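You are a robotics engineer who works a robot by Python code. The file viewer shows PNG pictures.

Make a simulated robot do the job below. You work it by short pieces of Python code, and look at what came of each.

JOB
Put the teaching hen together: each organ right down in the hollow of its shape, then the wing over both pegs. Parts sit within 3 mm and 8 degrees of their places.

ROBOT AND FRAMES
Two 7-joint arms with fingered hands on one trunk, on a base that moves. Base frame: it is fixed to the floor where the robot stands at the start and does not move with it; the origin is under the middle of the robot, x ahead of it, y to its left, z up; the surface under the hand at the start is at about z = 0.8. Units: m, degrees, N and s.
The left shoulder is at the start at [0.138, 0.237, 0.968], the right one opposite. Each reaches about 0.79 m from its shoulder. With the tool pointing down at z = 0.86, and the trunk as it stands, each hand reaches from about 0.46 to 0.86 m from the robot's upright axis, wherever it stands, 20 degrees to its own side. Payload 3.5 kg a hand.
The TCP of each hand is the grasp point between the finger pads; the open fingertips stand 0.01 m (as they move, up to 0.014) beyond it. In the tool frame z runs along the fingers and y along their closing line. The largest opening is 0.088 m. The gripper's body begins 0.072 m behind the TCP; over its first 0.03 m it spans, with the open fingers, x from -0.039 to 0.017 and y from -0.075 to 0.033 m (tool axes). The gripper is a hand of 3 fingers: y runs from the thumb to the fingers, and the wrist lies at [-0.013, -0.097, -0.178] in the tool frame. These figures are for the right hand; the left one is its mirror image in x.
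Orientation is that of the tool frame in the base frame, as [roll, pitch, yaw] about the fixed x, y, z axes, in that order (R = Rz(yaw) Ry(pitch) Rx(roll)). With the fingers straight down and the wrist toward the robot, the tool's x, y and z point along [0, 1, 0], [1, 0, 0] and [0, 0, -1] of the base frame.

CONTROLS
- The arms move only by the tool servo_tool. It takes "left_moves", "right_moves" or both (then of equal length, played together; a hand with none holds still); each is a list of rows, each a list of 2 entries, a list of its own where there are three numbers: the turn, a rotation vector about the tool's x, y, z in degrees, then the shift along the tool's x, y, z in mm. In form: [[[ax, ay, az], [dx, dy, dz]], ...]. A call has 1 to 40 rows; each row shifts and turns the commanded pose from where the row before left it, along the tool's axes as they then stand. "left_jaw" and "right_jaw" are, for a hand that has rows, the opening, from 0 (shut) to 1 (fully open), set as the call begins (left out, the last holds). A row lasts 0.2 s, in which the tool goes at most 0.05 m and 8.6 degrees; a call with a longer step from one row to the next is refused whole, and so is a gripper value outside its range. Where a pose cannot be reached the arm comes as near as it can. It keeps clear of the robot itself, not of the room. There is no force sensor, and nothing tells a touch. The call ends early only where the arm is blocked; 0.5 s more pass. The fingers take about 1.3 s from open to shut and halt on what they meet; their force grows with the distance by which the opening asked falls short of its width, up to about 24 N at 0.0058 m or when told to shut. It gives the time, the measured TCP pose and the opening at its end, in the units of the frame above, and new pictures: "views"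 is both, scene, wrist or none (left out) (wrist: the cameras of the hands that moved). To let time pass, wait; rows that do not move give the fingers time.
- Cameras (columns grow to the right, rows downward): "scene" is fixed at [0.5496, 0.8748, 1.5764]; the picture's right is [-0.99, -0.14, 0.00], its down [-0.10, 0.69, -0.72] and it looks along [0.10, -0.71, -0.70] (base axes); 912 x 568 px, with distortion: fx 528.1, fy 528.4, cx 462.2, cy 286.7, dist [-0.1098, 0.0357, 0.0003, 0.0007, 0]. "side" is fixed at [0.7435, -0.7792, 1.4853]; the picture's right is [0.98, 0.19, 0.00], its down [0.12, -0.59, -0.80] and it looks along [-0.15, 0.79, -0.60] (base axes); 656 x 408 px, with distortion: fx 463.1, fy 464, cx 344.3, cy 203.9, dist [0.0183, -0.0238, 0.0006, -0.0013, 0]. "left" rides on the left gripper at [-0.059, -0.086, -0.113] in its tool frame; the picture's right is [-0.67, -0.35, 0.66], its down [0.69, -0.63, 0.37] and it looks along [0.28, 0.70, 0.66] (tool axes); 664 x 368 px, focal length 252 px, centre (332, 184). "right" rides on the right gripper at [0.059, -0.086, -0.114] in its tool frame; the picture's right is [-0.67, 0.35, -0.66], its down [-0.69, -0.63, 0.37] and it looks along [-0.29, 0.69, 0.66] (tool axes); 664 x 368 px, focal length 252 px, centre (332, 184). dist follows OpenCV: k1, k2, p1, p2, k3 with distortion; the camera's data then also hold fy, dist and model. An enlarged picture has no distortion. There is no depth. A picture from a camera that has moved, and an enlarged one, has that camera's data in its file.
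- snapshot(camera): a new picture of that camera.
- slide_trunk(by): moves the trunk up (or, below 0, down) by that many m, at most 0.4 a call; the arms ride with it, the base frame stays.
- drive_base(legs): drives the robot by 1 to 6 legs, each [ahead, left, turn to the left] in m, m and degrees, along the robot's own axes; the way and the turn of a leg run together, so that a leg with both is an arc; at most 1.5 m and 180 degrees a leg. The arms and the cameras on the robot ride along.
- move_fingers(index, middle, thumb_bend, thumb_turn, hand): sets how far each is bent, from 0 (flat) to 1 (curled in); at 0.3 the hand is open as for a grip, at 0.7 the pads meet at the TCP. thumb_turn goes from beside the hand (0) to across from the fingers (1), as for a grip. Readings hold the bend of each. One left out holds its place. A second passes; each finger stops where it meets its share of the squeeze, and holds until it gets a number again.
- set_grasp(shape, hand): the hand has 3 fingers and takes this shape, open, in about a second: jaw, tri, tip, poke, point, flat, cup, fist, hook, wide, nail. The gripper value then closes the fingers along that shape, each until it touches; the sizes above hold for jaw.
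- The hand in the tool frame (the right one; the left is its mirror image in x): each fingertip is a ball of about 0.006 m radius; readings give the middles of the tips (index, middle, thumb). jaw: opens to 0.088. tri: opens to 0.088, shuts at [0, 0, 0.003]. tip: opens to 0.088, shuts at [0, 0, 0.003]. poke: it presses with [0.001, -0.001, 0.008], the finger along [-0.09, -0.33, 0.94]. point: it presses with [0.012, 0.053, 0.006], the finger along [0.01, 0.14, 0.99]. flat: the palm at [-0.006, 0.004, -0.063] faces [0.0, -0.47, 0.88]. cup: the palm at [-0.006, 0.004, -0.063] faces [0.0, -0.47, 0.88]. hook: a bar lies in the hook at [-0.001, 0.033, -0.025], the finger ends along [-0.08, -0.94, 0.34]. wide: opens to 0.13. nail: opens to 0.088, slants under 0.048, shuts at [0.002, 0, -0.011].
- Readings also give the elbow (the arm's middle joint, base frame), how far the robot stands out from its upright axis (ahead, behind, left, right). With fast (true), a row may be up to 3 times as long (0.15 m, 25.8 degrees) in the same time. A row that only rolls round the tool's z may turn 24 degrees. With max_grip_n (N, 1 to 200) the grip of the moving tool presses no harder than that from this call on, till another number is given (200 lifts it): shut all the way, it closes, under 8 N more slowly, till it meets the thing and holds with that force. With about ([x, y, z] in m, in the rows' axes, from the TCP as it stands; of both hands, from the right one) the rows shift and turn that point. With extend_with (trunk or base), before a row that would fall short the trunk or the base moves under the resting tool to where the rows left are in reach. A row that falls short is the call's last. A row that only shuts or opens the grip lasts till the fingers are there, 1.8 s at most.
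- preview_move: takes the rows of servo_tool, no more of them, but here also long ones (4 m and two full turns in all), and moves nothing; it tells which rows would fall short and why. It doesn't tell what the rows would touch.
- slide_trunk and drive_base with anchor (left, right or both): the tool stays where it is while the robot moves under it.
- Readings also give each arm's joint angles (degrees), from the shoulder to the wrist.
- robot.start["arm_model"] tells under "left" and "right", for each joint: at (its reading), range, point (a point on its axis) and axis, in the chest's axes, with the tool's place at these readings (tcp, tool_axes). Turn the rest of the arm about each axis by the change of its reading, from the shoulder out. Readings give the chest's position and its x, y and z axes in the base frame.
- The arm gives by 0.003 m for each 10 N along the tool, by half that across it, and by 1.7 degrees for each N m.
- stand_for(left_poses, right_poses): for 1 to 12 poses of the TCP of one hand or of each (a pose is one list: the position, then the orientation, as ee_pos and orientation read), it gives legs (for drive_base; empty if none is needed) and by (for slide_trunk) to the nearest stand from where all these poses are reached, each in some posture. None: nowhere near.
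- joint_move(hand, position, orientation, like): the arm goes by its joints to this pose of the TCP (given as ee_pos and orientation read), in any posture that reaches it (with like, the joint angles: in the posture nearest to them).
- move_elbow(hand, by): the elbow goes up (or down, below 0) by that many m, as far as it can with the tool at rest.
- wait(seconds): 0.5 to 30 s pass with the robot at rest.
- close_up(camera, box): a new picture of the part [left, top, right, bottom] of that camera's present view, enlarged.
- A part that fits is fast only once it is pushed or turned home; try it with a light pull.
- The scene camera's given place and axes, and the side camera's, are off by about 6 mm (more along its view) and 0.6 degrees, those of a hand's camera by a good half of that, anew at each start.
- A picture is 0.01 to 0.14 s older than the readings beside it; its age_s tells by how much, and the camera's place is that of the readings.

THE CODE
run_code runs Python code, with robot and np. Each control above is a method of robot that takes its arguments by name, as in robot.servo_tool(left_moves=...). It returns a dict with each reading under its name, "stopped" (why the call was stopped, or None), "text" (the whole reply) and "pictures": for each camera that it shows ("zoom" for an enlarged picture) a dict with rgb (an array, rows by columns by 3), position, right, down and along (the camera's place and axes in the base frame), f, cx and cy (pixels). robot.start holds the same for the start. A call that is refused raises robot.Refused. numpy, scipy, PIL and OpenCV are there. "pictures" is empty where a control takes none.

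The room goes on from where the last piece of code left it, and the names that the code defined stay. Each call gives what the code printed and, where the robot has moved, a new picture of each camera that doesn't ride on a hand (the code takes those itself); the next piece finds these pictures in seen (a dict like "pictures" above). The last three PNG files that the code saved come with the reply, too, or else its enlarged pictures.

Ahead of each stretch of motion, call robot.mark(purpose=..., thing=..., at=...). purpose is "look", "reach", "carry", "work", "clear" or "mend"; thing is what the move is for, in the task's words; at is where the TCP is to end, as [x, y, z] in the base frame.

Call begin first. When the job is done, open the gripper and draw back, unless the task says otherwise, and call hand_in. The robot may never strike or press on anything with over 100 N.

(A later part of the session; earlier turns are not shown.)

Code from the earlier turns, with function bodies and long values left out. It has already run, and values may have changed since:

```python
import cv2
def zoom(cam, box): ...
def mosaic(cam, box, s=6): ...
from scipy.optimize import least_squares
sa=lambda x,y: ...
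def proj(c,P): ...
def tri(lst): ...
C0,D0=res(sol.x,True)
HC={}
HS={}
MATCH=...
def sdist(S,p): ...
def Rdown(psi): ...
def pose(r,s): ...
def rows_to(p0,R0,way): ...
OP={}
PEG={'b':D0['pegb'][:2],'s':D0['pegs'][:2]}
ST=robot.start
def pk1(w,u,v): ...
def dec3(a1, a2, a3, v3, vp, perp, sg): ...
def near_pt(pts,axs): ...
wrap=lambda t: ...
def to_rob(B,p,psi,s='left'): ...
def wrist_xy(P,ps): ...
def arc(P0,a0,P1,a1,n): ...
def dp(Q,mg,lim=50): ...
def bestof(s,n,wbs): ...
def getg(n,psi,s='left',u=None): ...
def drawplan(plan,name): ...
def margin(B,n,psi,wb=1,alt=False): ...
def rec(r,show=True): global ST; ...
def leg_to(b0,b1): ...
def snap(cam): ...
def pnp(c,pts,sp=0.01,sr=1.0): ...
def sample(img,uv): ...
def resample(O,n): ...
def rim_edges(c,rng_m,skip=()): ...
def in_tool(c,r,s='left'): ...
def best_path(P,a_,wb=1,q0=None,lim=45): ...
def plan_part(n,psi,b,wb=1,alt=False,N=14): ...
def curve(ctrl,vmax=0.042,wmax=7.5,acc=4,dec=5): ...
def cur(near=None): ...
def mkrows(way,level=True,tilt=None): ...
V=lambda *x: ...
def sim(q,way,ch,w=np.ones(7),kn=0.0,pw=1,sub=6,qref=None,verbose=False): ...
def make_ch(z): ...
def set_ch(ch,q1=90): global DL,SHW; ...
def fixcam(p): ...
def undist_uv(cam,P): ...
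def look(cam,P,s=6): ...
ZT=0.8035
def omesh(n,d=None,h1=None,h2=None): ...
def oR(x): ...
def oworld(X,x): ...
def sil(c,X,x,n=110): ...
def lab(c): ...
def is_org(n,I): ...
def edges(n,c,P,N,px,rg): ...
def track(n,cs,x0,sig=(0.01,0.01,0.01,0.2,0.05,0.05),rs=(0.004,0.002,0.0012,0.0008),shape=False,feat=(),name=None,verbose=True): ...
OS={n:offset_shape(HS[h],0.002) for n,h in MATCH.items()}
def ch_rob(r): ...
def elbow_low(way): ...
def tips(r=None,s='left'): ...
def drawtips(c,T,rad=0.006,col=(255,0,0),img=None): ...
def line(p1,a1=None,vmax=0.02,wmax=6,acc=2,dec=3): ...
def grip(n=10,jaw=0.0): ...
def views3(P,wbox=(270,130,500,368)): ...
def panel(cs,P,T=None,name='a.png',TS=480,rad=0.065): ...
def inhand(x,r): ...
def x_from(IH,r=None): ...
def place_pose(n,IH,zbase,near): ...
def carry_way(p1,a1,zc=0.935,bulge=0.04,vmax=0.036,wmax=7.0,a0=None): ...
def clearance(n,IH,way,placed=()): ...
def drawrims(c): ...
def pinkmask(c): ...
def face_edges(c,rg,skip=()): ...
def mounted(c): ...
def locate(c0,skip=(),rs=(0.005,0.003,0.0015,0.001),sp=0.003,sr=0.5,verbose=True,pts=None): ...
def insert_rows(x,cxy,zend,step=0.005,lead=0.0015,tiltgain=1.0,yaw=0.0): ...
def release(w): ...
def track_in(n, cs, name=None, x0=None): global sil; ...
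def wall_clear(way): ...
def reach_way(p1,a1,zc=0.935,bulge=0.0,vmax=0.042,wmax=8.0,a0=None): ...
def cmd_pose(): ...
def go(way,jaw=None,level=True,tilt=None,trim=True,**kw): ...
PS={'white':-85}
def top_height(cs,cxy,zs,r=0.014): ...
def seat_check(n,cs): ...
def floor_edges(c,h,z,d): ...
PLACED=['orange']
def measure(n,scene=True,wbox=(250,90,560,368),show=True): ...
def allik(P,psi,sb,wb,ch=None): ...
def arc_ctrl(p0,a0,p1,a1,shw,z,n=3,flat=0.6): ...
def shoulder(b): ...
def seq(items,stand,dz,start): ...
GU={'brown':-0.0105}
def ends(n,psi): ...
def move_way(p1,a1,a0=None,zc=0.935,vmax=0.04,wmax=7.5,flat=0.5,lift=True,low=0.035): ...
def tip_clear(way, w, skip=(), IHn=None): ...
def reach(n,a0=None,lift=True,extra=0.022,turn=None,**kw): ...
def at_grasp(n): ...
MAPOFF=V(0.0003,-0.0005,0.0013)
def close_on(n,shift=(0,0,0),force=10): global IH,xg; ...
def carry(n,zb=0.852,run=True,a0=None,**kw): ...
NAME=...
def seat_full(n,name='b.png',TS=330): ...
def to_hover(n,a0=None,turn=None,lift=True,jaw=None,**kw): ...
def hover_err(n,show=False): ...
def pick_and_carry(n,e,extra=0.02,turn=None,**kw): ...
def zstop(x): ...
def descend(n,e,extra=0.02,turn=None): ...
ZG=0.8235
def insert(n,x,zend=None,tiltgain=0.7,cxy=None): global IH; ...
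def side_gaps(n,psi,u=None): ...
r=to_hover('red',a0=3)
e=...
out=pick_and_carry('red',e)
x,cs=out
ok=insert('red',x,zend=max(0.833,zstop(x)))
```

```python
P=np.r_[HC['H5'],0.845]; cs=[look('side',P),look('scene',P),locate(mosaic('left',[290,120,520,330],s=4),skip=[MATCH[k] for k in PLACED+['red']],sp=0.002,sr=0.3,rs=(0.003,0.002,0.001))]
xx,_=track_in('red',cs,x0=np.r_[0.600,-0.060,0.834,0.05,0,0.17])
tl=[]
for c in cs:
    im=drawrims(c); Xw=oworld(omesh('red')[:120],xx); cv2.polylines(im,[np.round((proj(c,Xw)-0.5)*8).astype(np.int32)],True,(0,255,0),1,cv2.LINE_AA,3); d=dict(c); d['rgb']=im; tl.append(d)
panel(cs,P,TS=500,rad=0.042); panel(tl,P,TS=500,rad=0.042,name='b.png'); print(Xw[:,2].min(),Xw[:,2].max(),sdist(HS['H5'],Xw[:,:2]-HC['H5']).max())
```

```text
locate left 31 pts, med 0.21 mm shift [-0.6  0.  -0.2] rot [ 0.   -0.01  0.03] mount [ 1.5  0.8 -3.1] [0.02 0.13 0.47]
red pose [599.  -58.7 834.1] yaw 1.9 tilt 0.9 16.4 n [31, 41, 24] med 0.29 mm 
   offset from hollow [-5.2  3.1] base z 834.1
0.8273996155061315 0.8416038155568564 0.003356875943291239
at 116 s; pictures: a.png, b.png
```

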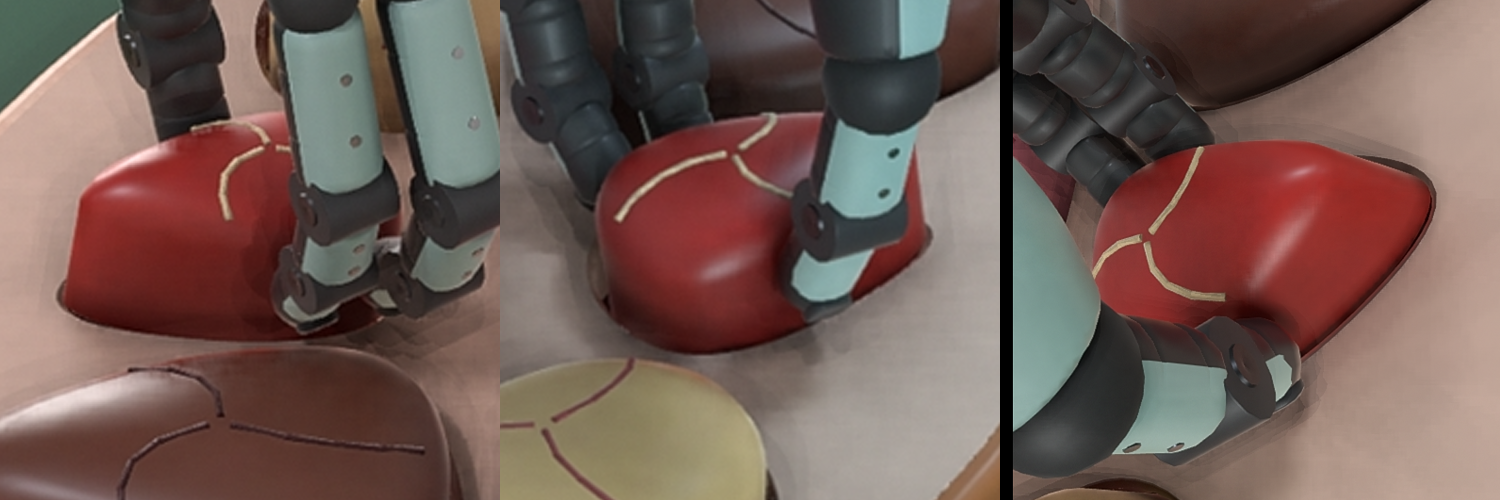

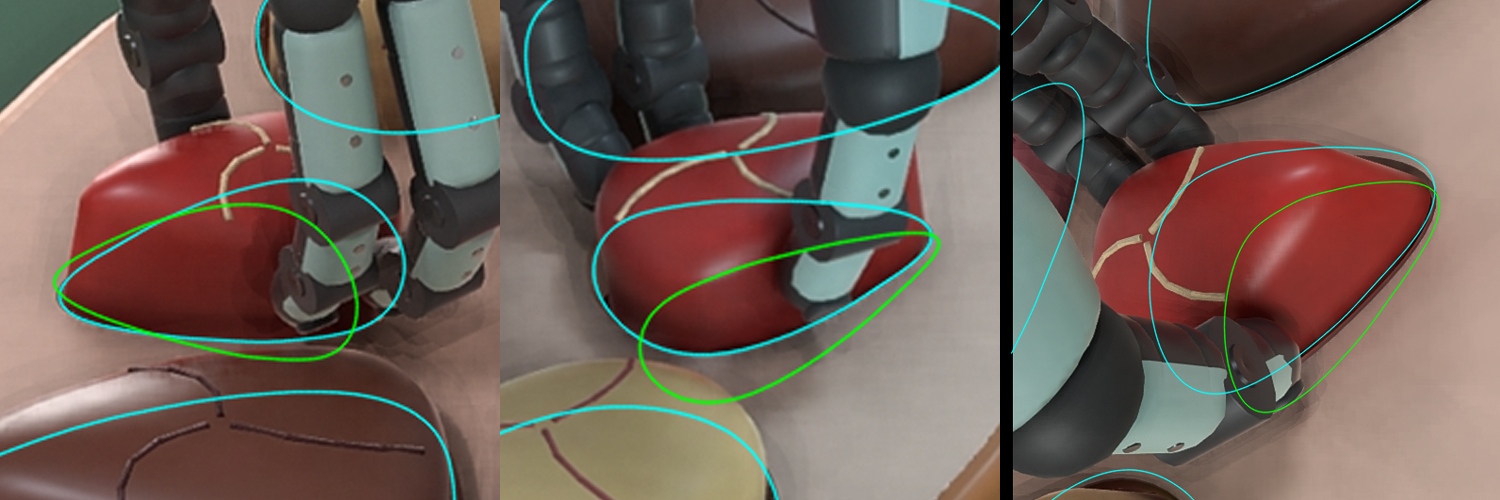

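```python
ref={'c':D0['red'],
'L':tri([(C0['scene'],sa(822,163)),(C0['left'],(693,560)),(C0['right'],(232,181))]),
'B':tri([(C0['scene'],sa(877,98)),(C0['left'],(776,523)),(C0['right'],(276,273)),(C0['side'],(688,444))]),
'A':tri([(C0['scene'],sa(803,85)),(C0['left'],(741,491)),(C0['right'],(362,253)),(C0['side'],(743,453))])}
x0=np.r_[OP['red'][:2],ZT,np.radians(OP['red'][2]),0,0]; loc={k:oR(x0).T@(v-x0[:3]) for k,v in ref.items()}; print(loc)
def unpanel(c,P,uv,TS,rad):
    u=proj(c,P); R=rad*c['f']/((P-c['position'])@c['along']); k=TS/(2*R); return (np.array(uv,float)-TS/2)/k+u+0.5
ob=[(0,'c',(272,146)),(0,'A',(227,218)),(0,'B',(192,131)),(1,'c',(231,155)),(1,'L',(119,219)),(1,'A',(272,116)),(2,'c',(145,238)),(2,'A',(200,148)),(2,'B',(224,298))]
f=lambda x: np.concatenate([(proj(cs[i],oworld(loc[k],x))-unpanel(cs[i],P,uv,500,0.042))*((P-cs[i]['position'])@cs[i]['along'])/cs[i]['f']*1e3 for i,k,uv in ob])
s=least_squares(f,xx[:6],x_scale=[1e-3]*3+[0.03]*3); xr=s.x; print(np.round(s.fun,1),(xr[:2]-HC['H5'])*1e3,xr[2],np.degrees(xr[3:]))
Xw=oworld(omesh('red')[:120],xr); print(Xw[:,2].min(),Xw[:,2].max(),sdist(HS['H5'],Xw[:,:2]-HC['H5']).max())
T=(tips()+MAPOFF-xr[:3])@oR(xr); print('tips in the organ',T)
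```

```text
{'c': array([ 0.0005, -0.    ,  0.0308]), 'L': array([0.0194, 0.0094, 0.0263]), 'B': array([-0.0131,  0.0071,  0.0261]), 'A': array([-0.0035, -0.0148,  0.0261])}
[-0.2 -0.1  0.  -0.9  0.7 -0.7  0.4  0.5 -0.3 -0.1 -0.8  0.3  0.8 -0.5  0.3 -0.2  0.3 -0.5] [-0.8138 -0.3878] 0.8355911550097203 [-0.0222 -6.0509  6.4144]
0.8318685367698097 0.8400839690671466 -0.001667711649012596
tips in the organ [[ 0.014  -0.0202  0.0142]
 [ 0.0271 -0.011   0.0157]
 [-0.0126  0.0145  0.0164]]
at 116 s; pictures: none, as the robot has not moved
```

```python
def to_pose_rows(x,targets):
    p,R=pose(ST,'left'); p=p+MAPOFF; way=[]
    for xt in targets: dR=oR(xt)@oR(x).T; way.append((xt[:3]+dR@(p-x[:3]),dR@R))
    return rows_to(p,R,way)
cx_=HC['H5']+0.0006*V(0.89,0.45); xt=np.r_[cx_,0.8425,0,0,0]
rows=to_pose_rows(xr,[xr+(xt-xr)*np.r_[u,u,min(1,u*1.3),u,u,u] for u in(0.35,0.75,1.0)]); print(np.round(np.array(rows).reshape(3,6),1),robot.preview_move(left_moves=rows)['text'].split('\n')[0])
IH=inhand(xr,ST)
robot.mark(purpose='mend',thing=NAME['red'],at=[0.608,-0.062,0.852])
r=rec(robot.servo_tool(left_moves=rows))
x,cs=measure('red')
```

```text
[[-0.1  3.1 -0.1 -0.5  0.1 -3.3]
 [-0.1  3.5 -0.1 -0.3  0.1 -3.7]
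 [-0.1  2.2 -0.  -0.3  0.1 -0.3]] every row is in reach
t 117.3 stopped None | L [0.6051, -0.0645, 0.8584] [-179.7, -9.0, 45.5] w 0.0291 | q [-7.1, 13.8, 24.2, 118.6, 42.1, -91.3, 17.2] elbow [0.3045, 0.1546, 0.9449] | base [0.0375, -0.036, -54.4]
   ["left joints allow a turn about the tool's z of: [280.0, -60.0]"]
locate left 100 pts, med 0.36 mm shift [ 1.8  0.7 -0.6] rot [-0.02  0.1   0.1 ] mount [ 0.1  1.6 -1.2] [-0.04  0.22  0.38]
by readings [-2.2 -0.5] 841.6 [-0.1 -0.1 -0.2]
red pose [604.5 -61.6 840.6] yaw -0.3 tilt 3.8 -4.3 n [81, 73, 66] med 0.28 mm 
   offset from hollow [0.4 0.1]
at 117 s; pictures: scene, side, a.png
```

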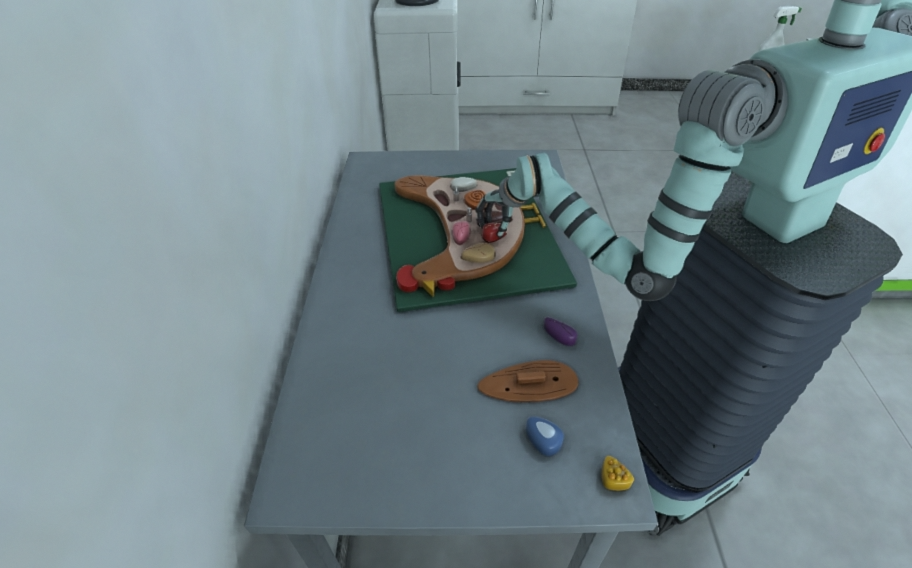

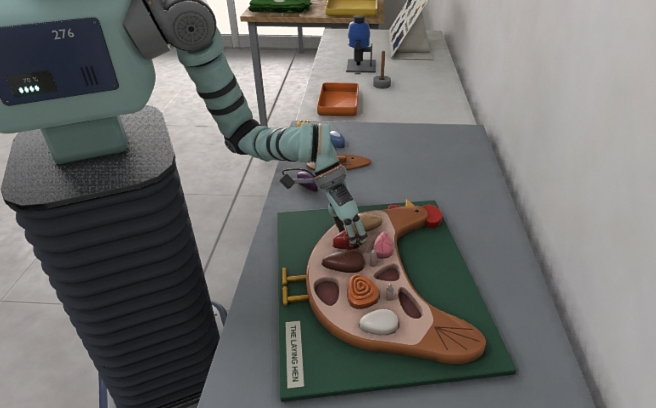

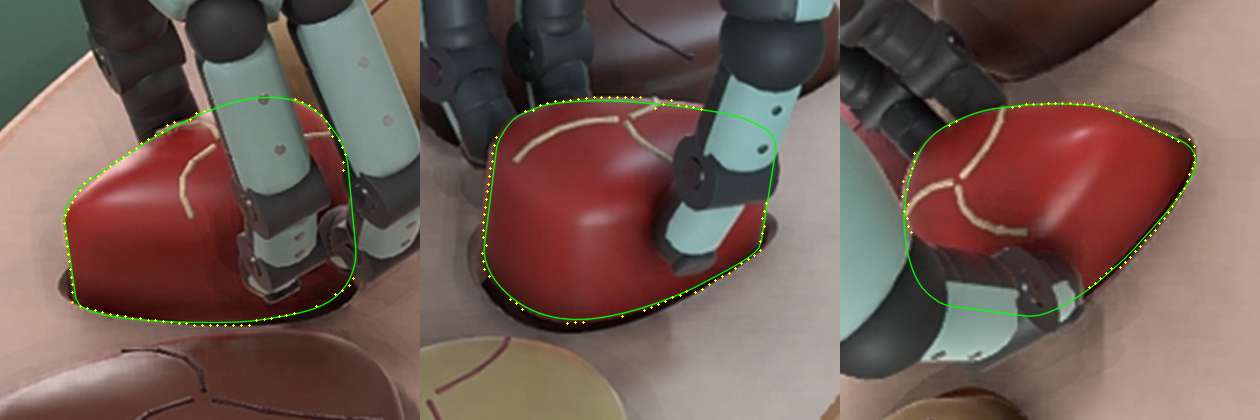

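```python
IH=inhand(x,ST); xt=np.r_[HC['H5']+0.0002*V(0.89,0.45),0.8325,0,x[4]*0.3,x[5]*0.3]
rows=to_pose_rows(x,[x+(xt-x)*u for u in(0.3,0.6,0.85,1.0)])
robot.mark(purpose='carry',thing=NAME['red'],at=[0.608,-0.062,0.851])
r=rec(robot.servo_tool(left_moves=rows)); xp=x_from(IH); print((xp[:2]-HC['H5'])*1e3,xp[2],np.degrees(xp[3:]))
P=np.r_[HC['H5'],0.845]; cs=[look('side',P),look('scene',P),mounted(zoom('left',[290,120,520,330]))]
xx,_=track_in('red',cs[:2],x0=xt); panel(cs,P,TS=400,rad=0.042)
```

```text
t 118.4 stopped None | L [0.6065, -0.0632, 0.8507] [-179.6, -4.8, 45.5] w 0.0289 | q [-7.4, 14.4, 25.9, 116.2, 46.7, -89.5, 16.1] elbow [0.3059, 0.1563, 0.9492] | base [0.0376, -0.036, -54.4]
   ["left joints allow a turn about the tool's z of: [270.0, -60.0]"]
[0.7546 0.4041] 0.8328172471565422 [-0.2947  0.8331 -1.3344]
red pose [604.3 -61.6 833. ] yaw 1.3 tilt 3.1 -1.0 n [40, 23] med 0.13 mm 
   offset from hollow [0.1 0.1] base z 833.0
at 118 s; pictures: scene, side, a.png
```

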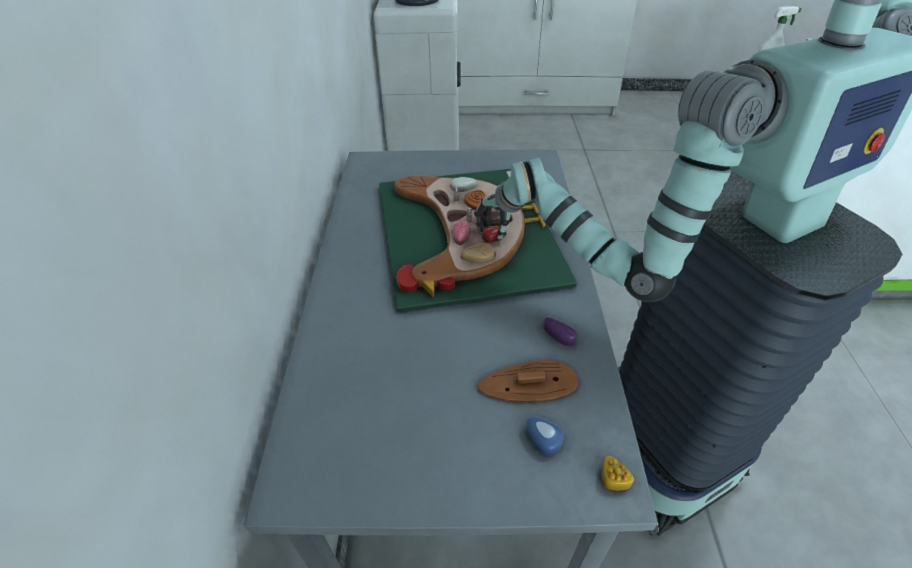

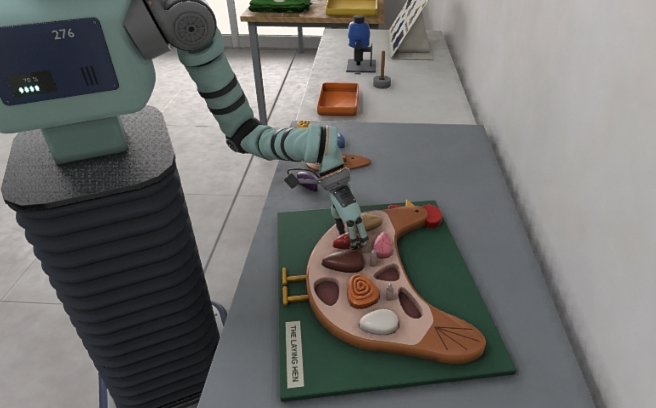

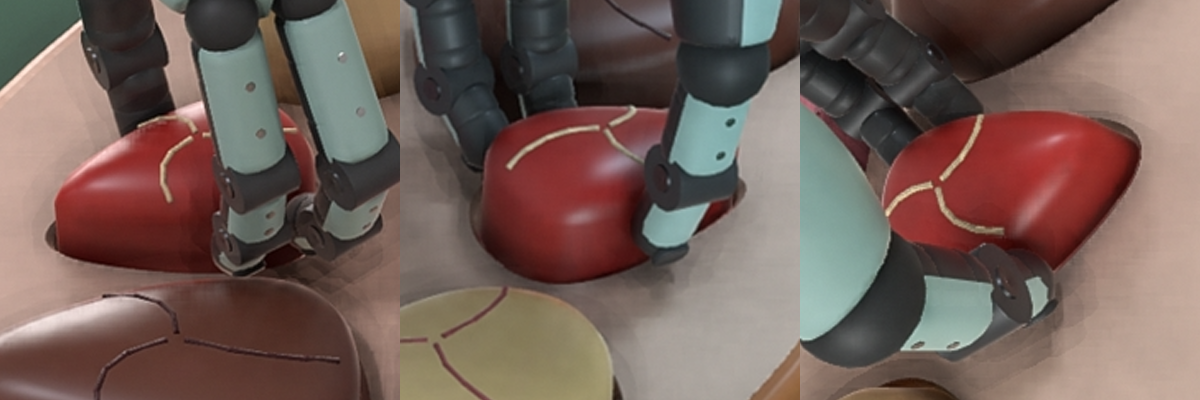

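```python
robot.mark(purpose='clear',thing=NAME['red'],at=[0.607,-0.063,0.93])
r=release(0.042); PLACED.append('red')
for p_ in(-78,-74,-70,-66): side_gaps('blue',p_)
PS['blue']=-72
r=to_hover('blue',a0=-44)
if r and not r['stopped']:
    e=hover_err('blue'); H=seat_full('red')
```

```text
t 119.9 stopped None | L [0.6063, -0.0632, 0.8509] [-179.6, -4.9, 45.6] w 0.0413 | q [-7.4, 14.4, 25.9, 116.3, 46.7, -89.5, 16.2] elbow [0.308, 0.1553, 0.951] | base [0.0375, -0.036, -54.4]
   ["left joints allow a turn about the tool's z of: [270.0, -60.0]"]
blue -78 u 2.5 w 66.3 [ 31. -25.   4.] [('orange', 38), ('orange', 25), ('brown', 12)]
blue -74 u 1.0 w 66.6 [ 30. -28.   0.] [('orange', 37), ('orange', 24), ('brown', 13)]
blue -70 u 0.0 w 66.7 [ 28. -32.  -2.] [('orange', 35), ('orange', 22), ('brown', 15)]
blue -66 u -1.5 w 66.5 [ 26. -33.  -5.] [('orange', 34), ('orange', 20), ('brown', 18)]
elbow>= 0.944 wall 338 tips {'red': 1, 'brown': -4}
trim [-0.3 -1.   0. ]
20 rows to [0.4772 0.4147 0.8567] -45.3
t 124.3 stopped None | L [0.476, 0.4147, 0.857] [-180.0, 0.1, 44.9] w 0.0412 | q [-37.8, 15.0, 85.9, 81.3, 113.2, -111.3, -44.9] elbow [0.2033, 0.2981, 1.0275] | base [0.0375, -0.036, -54.4]
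   ["left joints allow a turn about the tool's z of: [180.0, -250.0]"]
blue pose [473.7 415.  803.2] yaw 26.1 tilt 0.0 0.1 n [96] med 0.18 mm 
TCP in map = readings + [ 2.4 -0.1  1.6]
red base z by stereo 829.7 (match 0.30)
red pose [604.7 -61.9 830. ] yaw 1.2 tilt -0.2 -0.9 n [62, 57] med 0.20 mm 
   offset from hollow [ 0.5 -0.2] base z 830.0
at 124 s; pictures: scene, side, b.png
```

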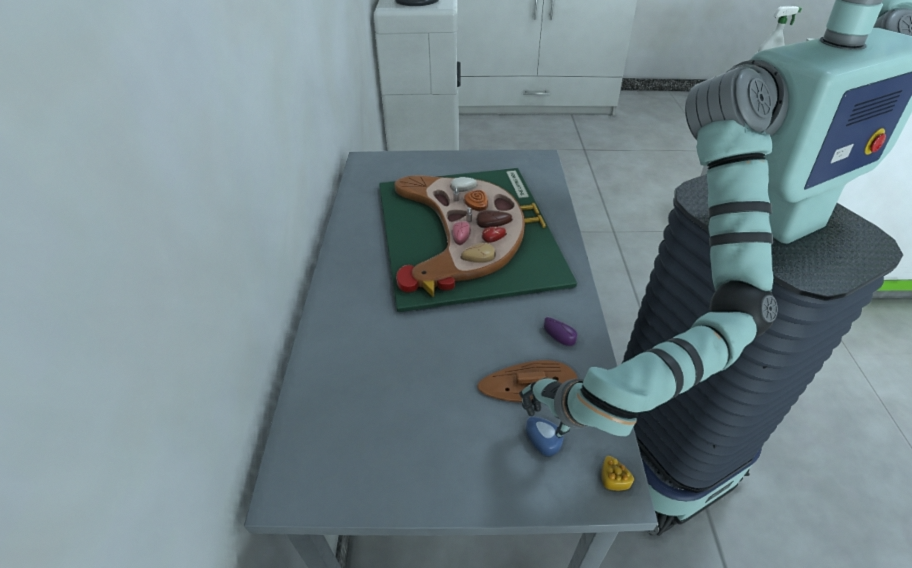

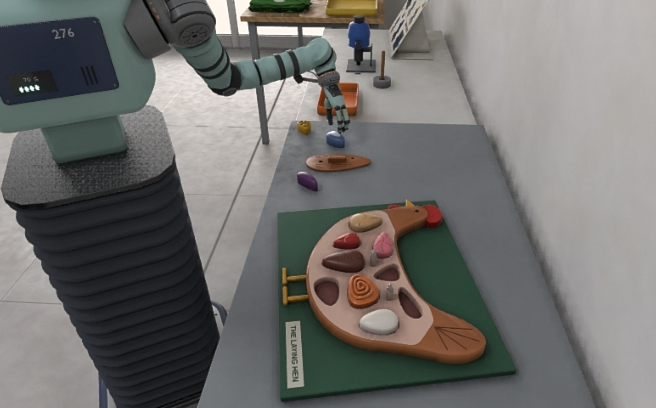

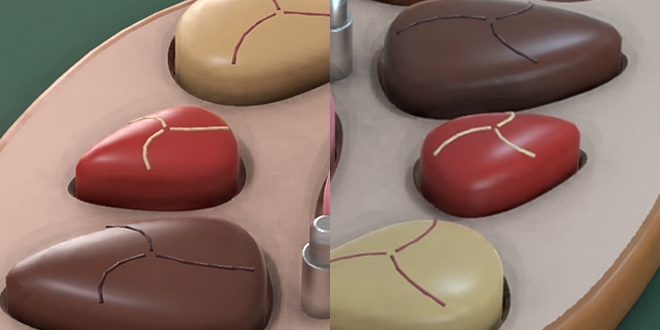

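```python
def descend(n,e,extra=0.02,turn=None):
    pk,pl,t=ends(n,PS[n]); ps=PS[n]+(t if turn is None else turn); w=min(0.088,getg(n,PS[n],u=GU.get(n))['w']+extra)
    slow=w-ST['left_gripper_width']>0.02
    return go(line(V(*pk,ZG)-MAPOFF-0.4*e,ps,vmax=0.011 if slow else 0.014,acc=5 if slow else 2,dec=2 if slow else 3),jaw=w/0.088,trim=True)
out=pick_and_carry('blue',e)
```

```text
trim [-1.6 -0.3  0.1]
6 rows to [0.4764 0.4146 0.8221] -45.3
t 125.9 stopped None | L [0.4753, 0.4151, 0.822] [-179.9, 0.1, 44.9] w 0.0806 | q [-33.9, 14.6, 87.3, 76.1, 108.3, -109.8, -51.0] elbow [0.2146, 0.2857, 1.0145] | base [0.0376, -0.036, -54.4]
   ["left joints allow a turn about the tool's z of: [180.0, -240.0]"]
t 127.0 stopped None | L [0.4751, 0.4153, 0.8222] [-179.9, 0.1, 44.9] w 0.0645 | q [-33.8, 14.5, 87.3, 76.0, 108.2, -109.7, -51.2] elbow [0.2146, 0.2857, 1.0145] | base [0.0375, -0.036, -54.4]
   ["left joints allow a turn about the tool's z of: [180.0, -240.0]"]
[[-0.0056, 0.0431, 0.0035], [0.0087, 0.0411, 0.0028], [-0.0002, -0.036, 0.002]] expected width 66.7
blue pose [476.1 415.4 803.1] yaw 27.4 tilt 0.4 0.1 n [56, 61] med 0.18 mm 
moved [0.4 0. ] in hand [0.0009 0.0001 0.0204]
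25 elbow>= 0.954 wall 347 gaps {'brown': 12}
trim [1.7 2.  3. ]
25 rows to [ 0.59   -0.1953  0.8711] -72.5
t 132.6 stopped None | L [0.5891, -0.1961, 0.8715] [-179.8, -0.1, 17.3] w 0.0656 | q [8.5, 21.4, 14.9, 104.3, 64.1, -95.3, 6.0] elbow [0.382, 0.1004, 0.966] | base [0.0375, -0.036, -54.4]
   ["left joints allow a turn about the tool's z of: [250.0, -90.0]"]
locate left 119 pts, med 0.27 mm shift [ 0.3 -0.7  0.4] rot [ 0.02  0.09 -0.01] mount [ 0.3  0.1 -2.6] [0.05 0.23 0.45]
by readings [-0.9 -0.7] 852.4 [-0.2  0.2 -0.2]
blue pose [ 593.3 -194.6  852.5] yaw -2.0 tilt 2.5 -4.8 n [58, 87, 49] med 0.22 mm 
   offset from hollow [2.1 1. ]
at 133 s; pictures: scene, side, a.png
```

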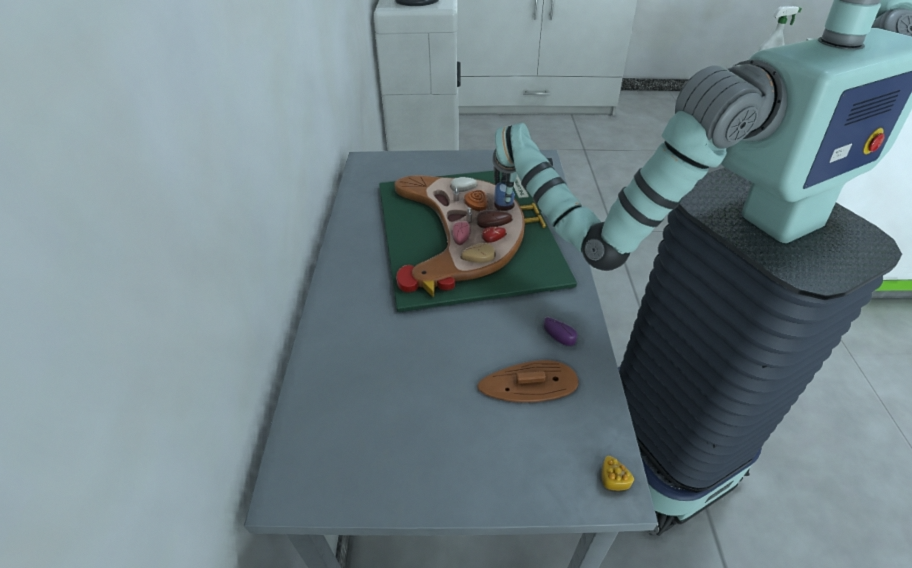

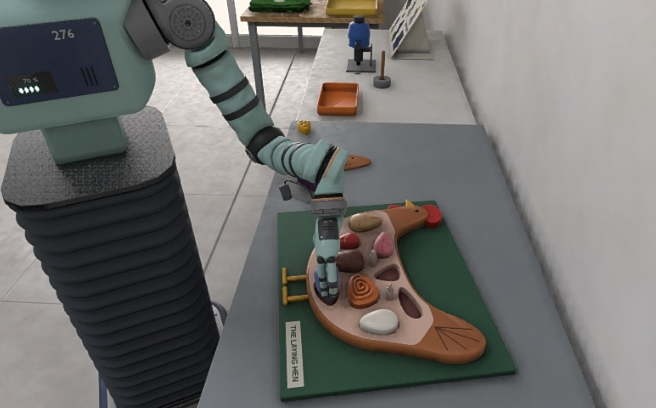

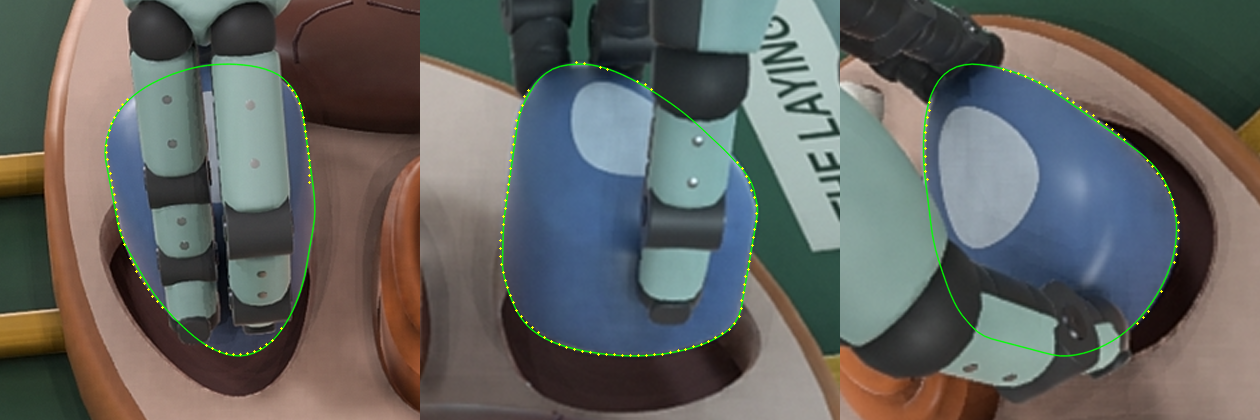

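```python
def refine(n,x,cs):
    return track(n,cs,x,sig=(0.004,0.004,0.004,0.1,0.1,0.1),rs=(0.0012,0.0008))[0][:6]
def to_rim(n,x,z=0.8445,gain=0.9,bias=(0,0)):
    global IH
    IH=inhand(x,ST); xt=np.r_[HC[MATCH[n]]+bias,z,0,x[4]*(1-gain),x[5]*(1-gain)]
    rows=to_pose_rows(x,[x+(xt-x)*np.r_[u,u,v,u,u,u] for u,v in((0.55,0.35),(1,0.8),(1,1))])
    t=robot.preview_move(left_moves=rows)['text'].split('\n')[0]
    if 'short' in t: print('NOT RUN',t); return None
    rec(robot.servo_tool(left_moves=rows)); return measure(n)
x,cs=out; x=refine('blue',x,cs); out=to_rim('blue',x)
```

```text
blue pose [ 593.3 -194.6  852.5] yaw -2.0 tilt 2.5 -4.9 n [58, 87, 49] med 0.21 mm 
t 133.6 stopped None | L [0.5884, -0.1952, 0.8648] [179.3, 4.8, 19.1] w 0.0669 | q [8.4, 21.0, 16.6, 101.6, 67.2, -93.8, 6.2] elbow [0.3787, 0.0974, 0.9633] | base [0.0375, -0.036, -54.4]
   ["left joints allow a turn about the tool's z of: [240.0, -100.0]"]
locate left 134 pts, med 0.31 mm shift [0.8 0.3 0.5] rot [0.02 0.04 0.13] mount [-0.   1.1 -3. ] [-0.05  0.13  0.38]
by readings [-0.2  1.2] 845.5 [-0.2  0.2 -0.4]
blue pose [ 590.5 -195.7  845. ] yaw 0.9 tilt -0.4 0.4 n [50, 76, 47] med 0.25 mm 
   offset from hollow [-0.7 -0.1]
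at 134 s; pictures: scene, side, a.png
```

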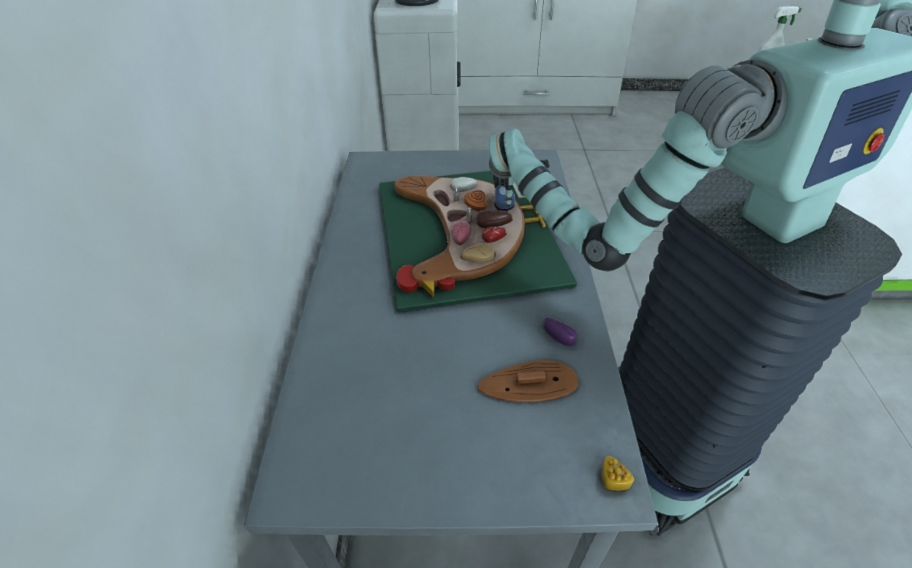

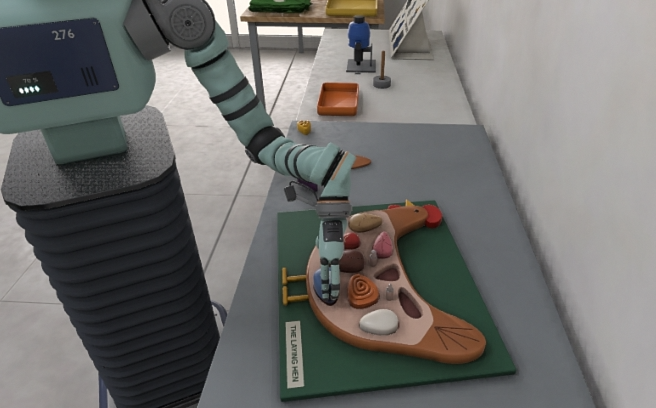

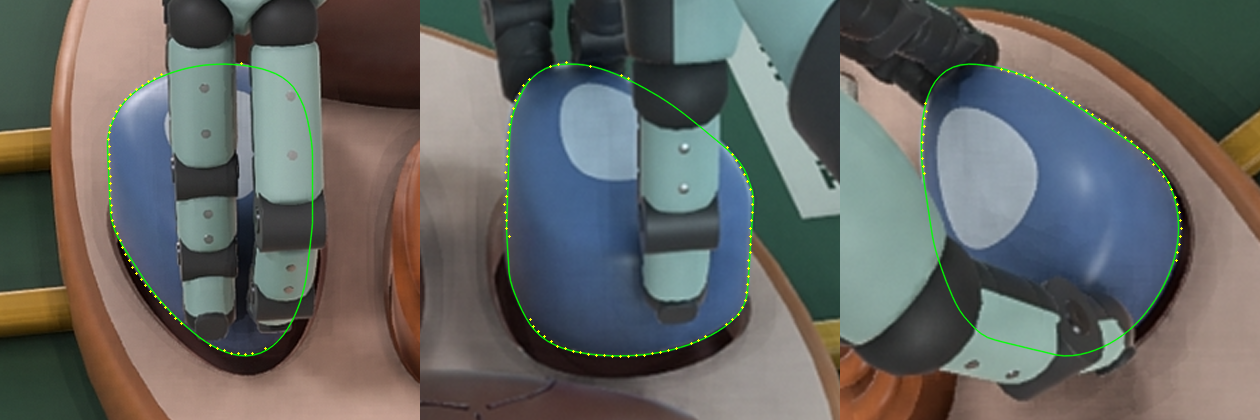

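```python
x,cs=out; ok=insert('blue',x,tiltgain=0.3); print(ok)
```

```text
t 134.9 stopped None | L [0.5903, -0.1957, 0.8507] [179.4, 4.8, 18.6] w 0.066 | q [8.0, 20.5, 16.3, 99.4, 66.3, -91.1, 3.0] elbow [0.3792, 0.097, 0.9601] | base [0.0375, -0.036, -54.4]
   ["left joints allow a turn about the tool's z of: [240.0, -90.0]"]
aim z 830.1; by readings [ 1.2 -0.5] 830.9 [ 0.4 -0.3  0.5] width change -0.9
blue pose [ 590.5 -194.6  829.3] yaw 3.5 tilt 1.3 4.1 n [18, 39] med 0.23 mm 
   offset from hollow [-0.7  1.1] base z 829.3
True
at 135 s; pictures: scene, side, a.png
```

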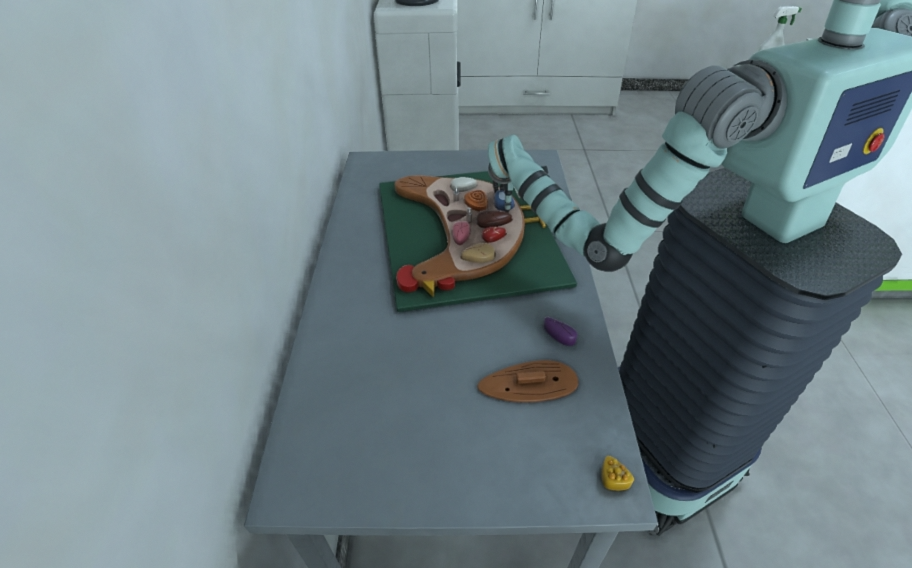

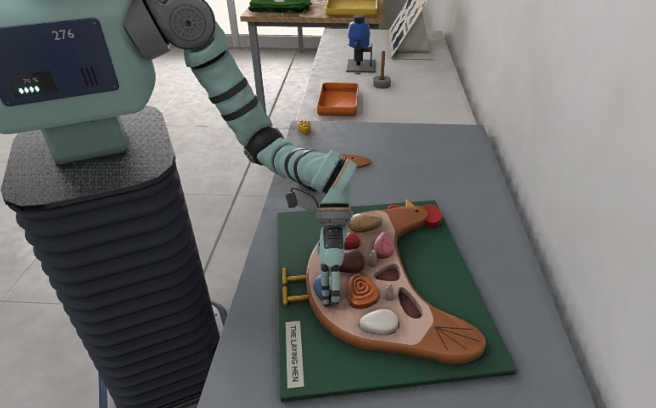

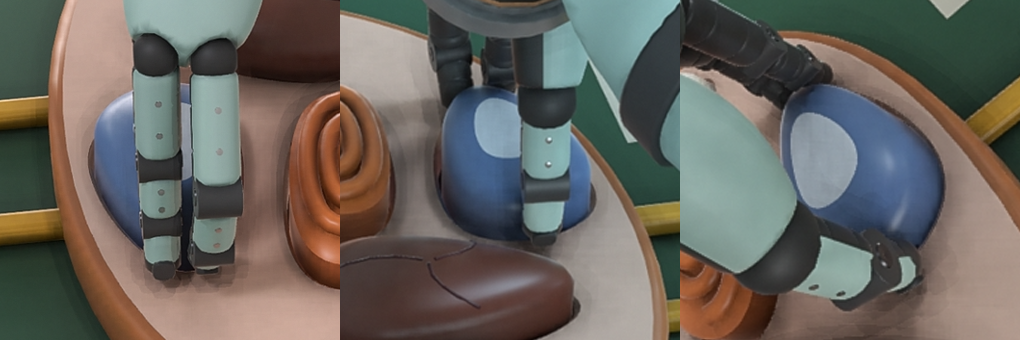

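```python
robot.mark(purpose='clear',thing=NAME['blue'],at=[0.59,-0.196,0.93])
r=release(0.078); PLACED.append('blue')
def peg_gap(n,psi,u=None):
    g=getg(n,psi,u=u); out=[]
    for i,t in enumerate(g['t']):
        sg=1 if i<2 else -1; prof=[(0,0.0065),(0.012,0.0065),(0.02,0.0075),(0.024,0.0075)] if i<2 else [(0,0.0065),(0.004,0.008),(0.009,0.008)]
        out.append(round(min(np.linalg.norm(g['Rt']@V(t[0],t[1]+sg*d)+HC[MATCH[n]]-pg)-rr-0.0065 for d,rr in prof for pg in PEG.values())*1e3))
    return out
for p_,u in((-40,None),(-45,None),(-48,0.002),(-50,None),(-55,None),(-90,None)):
    side_gaps('yellow',p_,u); print('    pegs',peg_gap('yellow',p_,u))
for p_,u in((30,None),(33,-0.005),(36,-0.005)):
    side_gaps('purple',p_,u); print('    pegs',peg_gap('purple',p_,u))
```

```text
t 136.6 stopped None | L [0.5904, -0.1956, 0.8503] [179.4, 4.7, 18.6] w 0.075 | q [8.0, 20.5, 16.3, 99.3, 66.3, -91.0, 2.9] elbow [0.3792, 0.097, 0.9601] | base [0.0375, -0.036, -54.4]
   ["left joints allow a turn about the tool's z of: [240.0, -90.0]"]
yellow -40 u -1.5 w 36.5 [ 24. -24.  -0.] [('pegs', 28), ('pegs', 41), ('pegb', 4)]
    pegs [21, 35, -6]
yellow -45 u 0.0 w 36.4 [ 21. -26.  -5.] [('pegs', 28), ('pegs', 40), ('pegb', 5)]
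    pegs [19, 33, -3]
yellow -48 u 2.0 w 36.6 [ 17. -31.  -8.] [('pegs', 28), ('pegs', 40), ('pegb', 7)]
    pegs [18, 32, 0]
yellow -50 u 2.5 w 36.8 [ 16. -32.  -9.] [('pegs', 28), ('pegs', 40), ('pegb', 8)]
    pegs [17, 31, 2]
yellow -55 u 4.0 w 37.4 [ 13. -34. -10.] [('pegs', 27), ('pegs', 39), ('pegb', 10)]
    pegs [14, 28, 6]
yellow -90 u 5.5 w 44.2 [ -3. -22. -13.] [('orange', 21), ('pegs', 27), ('pink', 12)]
    pegs [1, 2, 28]
purple 30 u -10.0 w 27.5 [ 1. -6. -2.] [('pegs', 50), ('pegs', 42), ('white', 16)]
    pegs [50, 41, 20]
purple 33 u -5.0 w 27.3 [-1. -3.  4.] [('pegs', 46), ('pegs', 39), ('white', 17)]
    pegs [46, 38, 16]
purple 36 u -5.0 w 27.5 [ 2. -0.  6.] [('pegs', 46), ('pegs', 38), ('white', 17)]
    pegs [45, 38, 18]
at 137 s; pictures: scene, side
```

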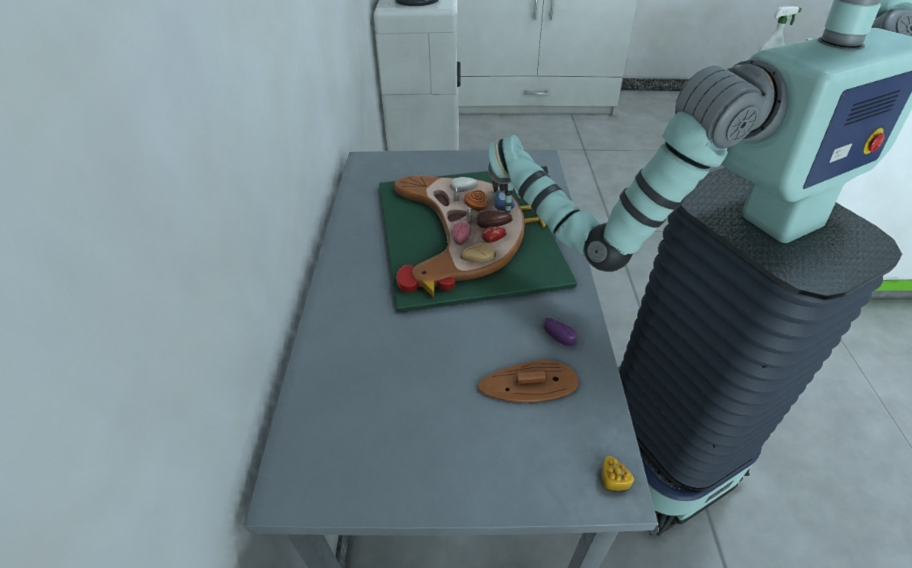

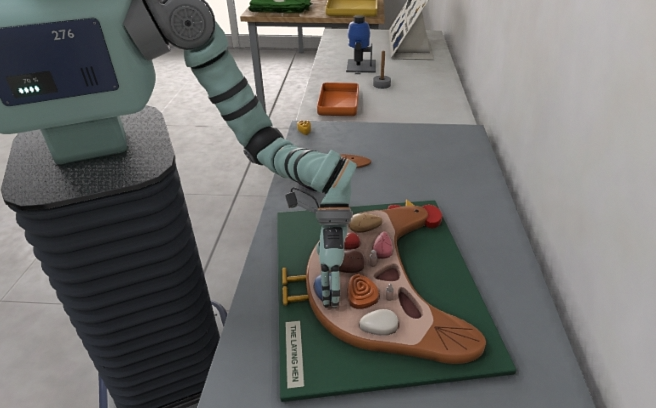

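```python
for p_,u in((-58,None),(-62,None),(5,None),(10,None)):
    side_gaps('yellow',p_,u); print('    pegs',peg_gap('yellow',p_,u))
PS['yellow']=-58
r=to_hover('yellow',a0=-72)
if r and not r['stopped']:
    e=hover_err('yellow'); H=seat_full('blue')
```

```text
yellow -58 u 4.5 w 37.8 [ 12. -34. -12.] [('pegs', 27), ('pegs', 38), ('pegb', 12)]
    pegs [12, 26, 8]
yellow -62 u 5.5 w 38.4 [ 10. -35. -13.] [('pegs', 26), ('pegs', 37), ('pink', 12)]
    pegs [9, 23, 11]
yellow 5 u -8.0 w 45.2 [19. -1.  7.] [('pegs', 41), ('pink', 47), ('orange', 12)]
    pegs [41, 47, 15]
yellow 10 u -6.5 w 46.1 [14.  3.  6.] [('pegs', 45), ('pink', 44), ('orange', 11)]
    pegs [44, 46, 17]
elbow>= 0.943 wall 355 tips {'brown': 6, 'blue': 0}
trim [-2.2 -0.8  1.9]
25 rows to [0.3624 0.4772 0.8567] 28.4
t 143.0 stopped None | L [0.363, 0.4759, 0.8577] [-179.9, 0.0, 118.3] w 0.0784 | q [-13.3, -0.9, 129.3, 103.1, 71.5, -103.2, -9.7] elbow [0.2063, 0.176, 0.9561] | base [0.0375, -0.036, -54.4]
   ["left joints allow a turn about the tool's z of: [240.0, -170.0]"]
yellow pose [363.4 471.2 804.2] yaw 85.8 tilt -0.0 -0.0 n [100] med 0.15 mm 
TCP in map = readings + [1.  0.6 0.6]
blue base z by stereo 830.1 (match 0.86)
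blue pose [ 591.3 -195.6  830. ] yaw 0.6 tilt 2.0 2.4 n [55, 58] med 0.16 mm 
   offset from hollow [0.1 0.1] base z 830.0
at 143 s; pictures: scene, side, b.png
```

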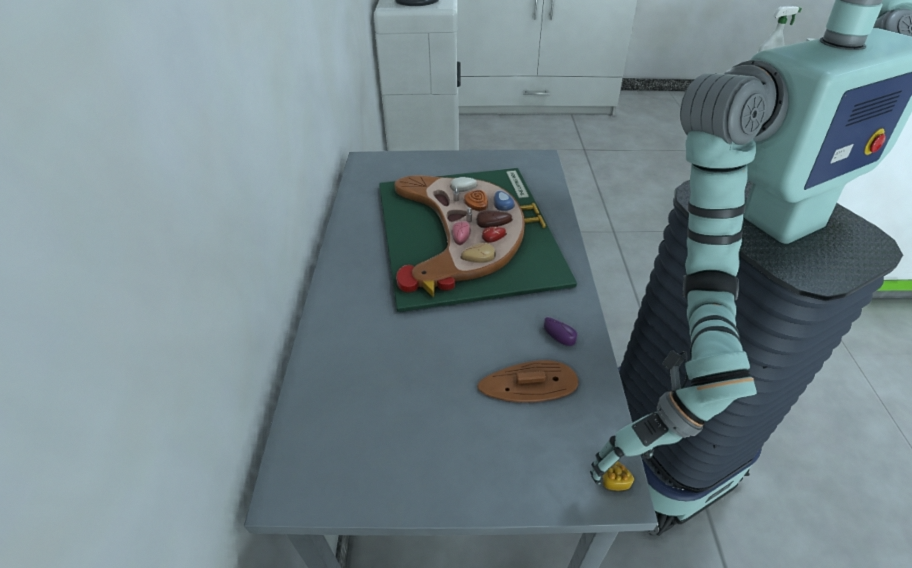

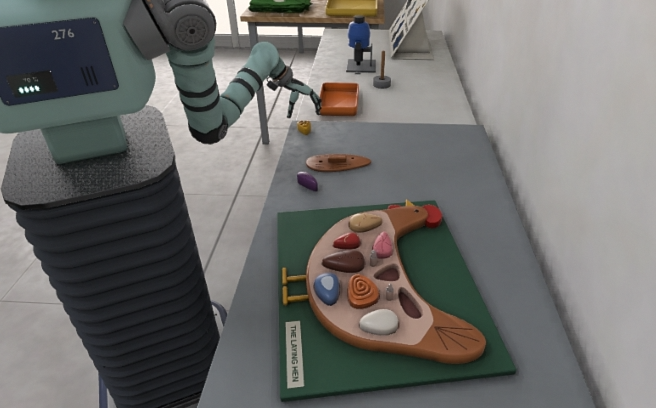

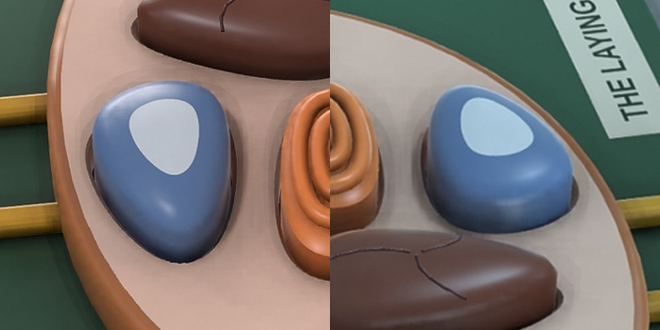

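```python
def hand_peg_gap(p,a_):
    T=np.array(ST['left_fingertips']); out=[]
    for i,t in enumerate(T):
        sg=1 if i<2 else -1; prof=[(0,0.0065),(0.012,0.0065),(0.02,0.0075),(0.024,0.0075)] if i<2 else [(0,0.0065),(0.004,0.008),(0.009,0.008)]
        out.append(round(min(np.linalg.norm((Rdown(a_)@V(t[0],t[1]+sg*d,0)+p+MAPOFF)[:2]-pg)-rr-0.0065 for d,rr in prof for pg in PEG.values())*1e3))
    return out
r=descend('yellow',e); close_on('yellow')
p1,a1=place_pose('yellow',IH,0.852,-58); gp=hand_peg_gap(p1,a1); print(a1,gp)
if min(gp)>=5 and ST['left_gripper_width']>0.031:
    r=carry('yellow',zb=0.853)
    if r and not r['stopped']: out=measure('yellow')
```

```text
trim [-0.  -1.4  1.2]
5 rows to [0.3621 0.4767 0.8225] 28.4
t 144.5 stopped None | L [0.3623, 0.4761, 0.8233] [-179.9, 0.0, 118.3] w 0.0572 | q [-12.0, -1.7, 129.0, 98.2, 68.3, -96.2, -16.4] elbow [0.2048, 0.1687, 0.9518] | base [0.0375, -0.036, -54.4]
   ["left joints allow a turn about the tool's z of: [230.0, -170.0]"]
t 146.0 stopped None | L [0.3622, 0.4762, 0.8233] [-179.9, 0.0, 118.3] w 0.0337 | q [-12.0, -1.7, 129.0, 98.2, 68.3, -96.2, -16.4] elbow [0.2048, 0.1687, 0.9518] | base [0.0375, -0.036, -54.4]
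   ["left joints allow a turn about the tool's z of: [230.0, -170.0]"]
[[-0.0043, 0.021, 0.0032], [0.0081, 0.0203, 0.003], [-0.0005, -0.0252, 0.0018]] expected width 37.8
yellow pose [361.1 471.3 802.6] yaw 85.2 tilt 0.2 0.0 n [43, 82] med 0.20 mm 
moved [-3. -1.] in hand [-0.0032 -0.0033  0.022 ]
-56.94660899807641 [13, 25, 6]
27 elbow>= 0.95 wall 276 gaps {'pegb': 12}
trim [ 0.4  0.6 -0.3]
27 rows to [ 0.7019 -0.1319  0.8737] -56.9
t 152.6 stopped None | L [0.7003, -0.1316, 0.8743] [179.9, -0.2, 33.1] w 0.0313 | q [21.1, 13.7, 43.6, 90.7, 53.0, -100.7, -7.2] elbow [0.3908, 0.0289, 0.9719] | base [0.0375, -0.036, -54.4]
   ["left joints allow a turn about the tool's z of: [100.0, -170.0]"]
locate left 36 pts, med 0.38 mm shift [ 0.5 -0.2 -0.1] rot [0.02 0.   0.03] mount [ 0.7  0.7 -2.3] [0.   0.15 0.47]
by readings [-1.5  0.3] 853.6 [ 0.  -0.1 -0.3]
yellow pose [ 697.3 -130.8  853.1] yaw -3.2 tilt 0.6 -2.4 n [78, 92, 69] med 0.30 mm 
   offset from hollow [-0.5  0.6]
at 153 s; pictures: scene, side, a.png
```

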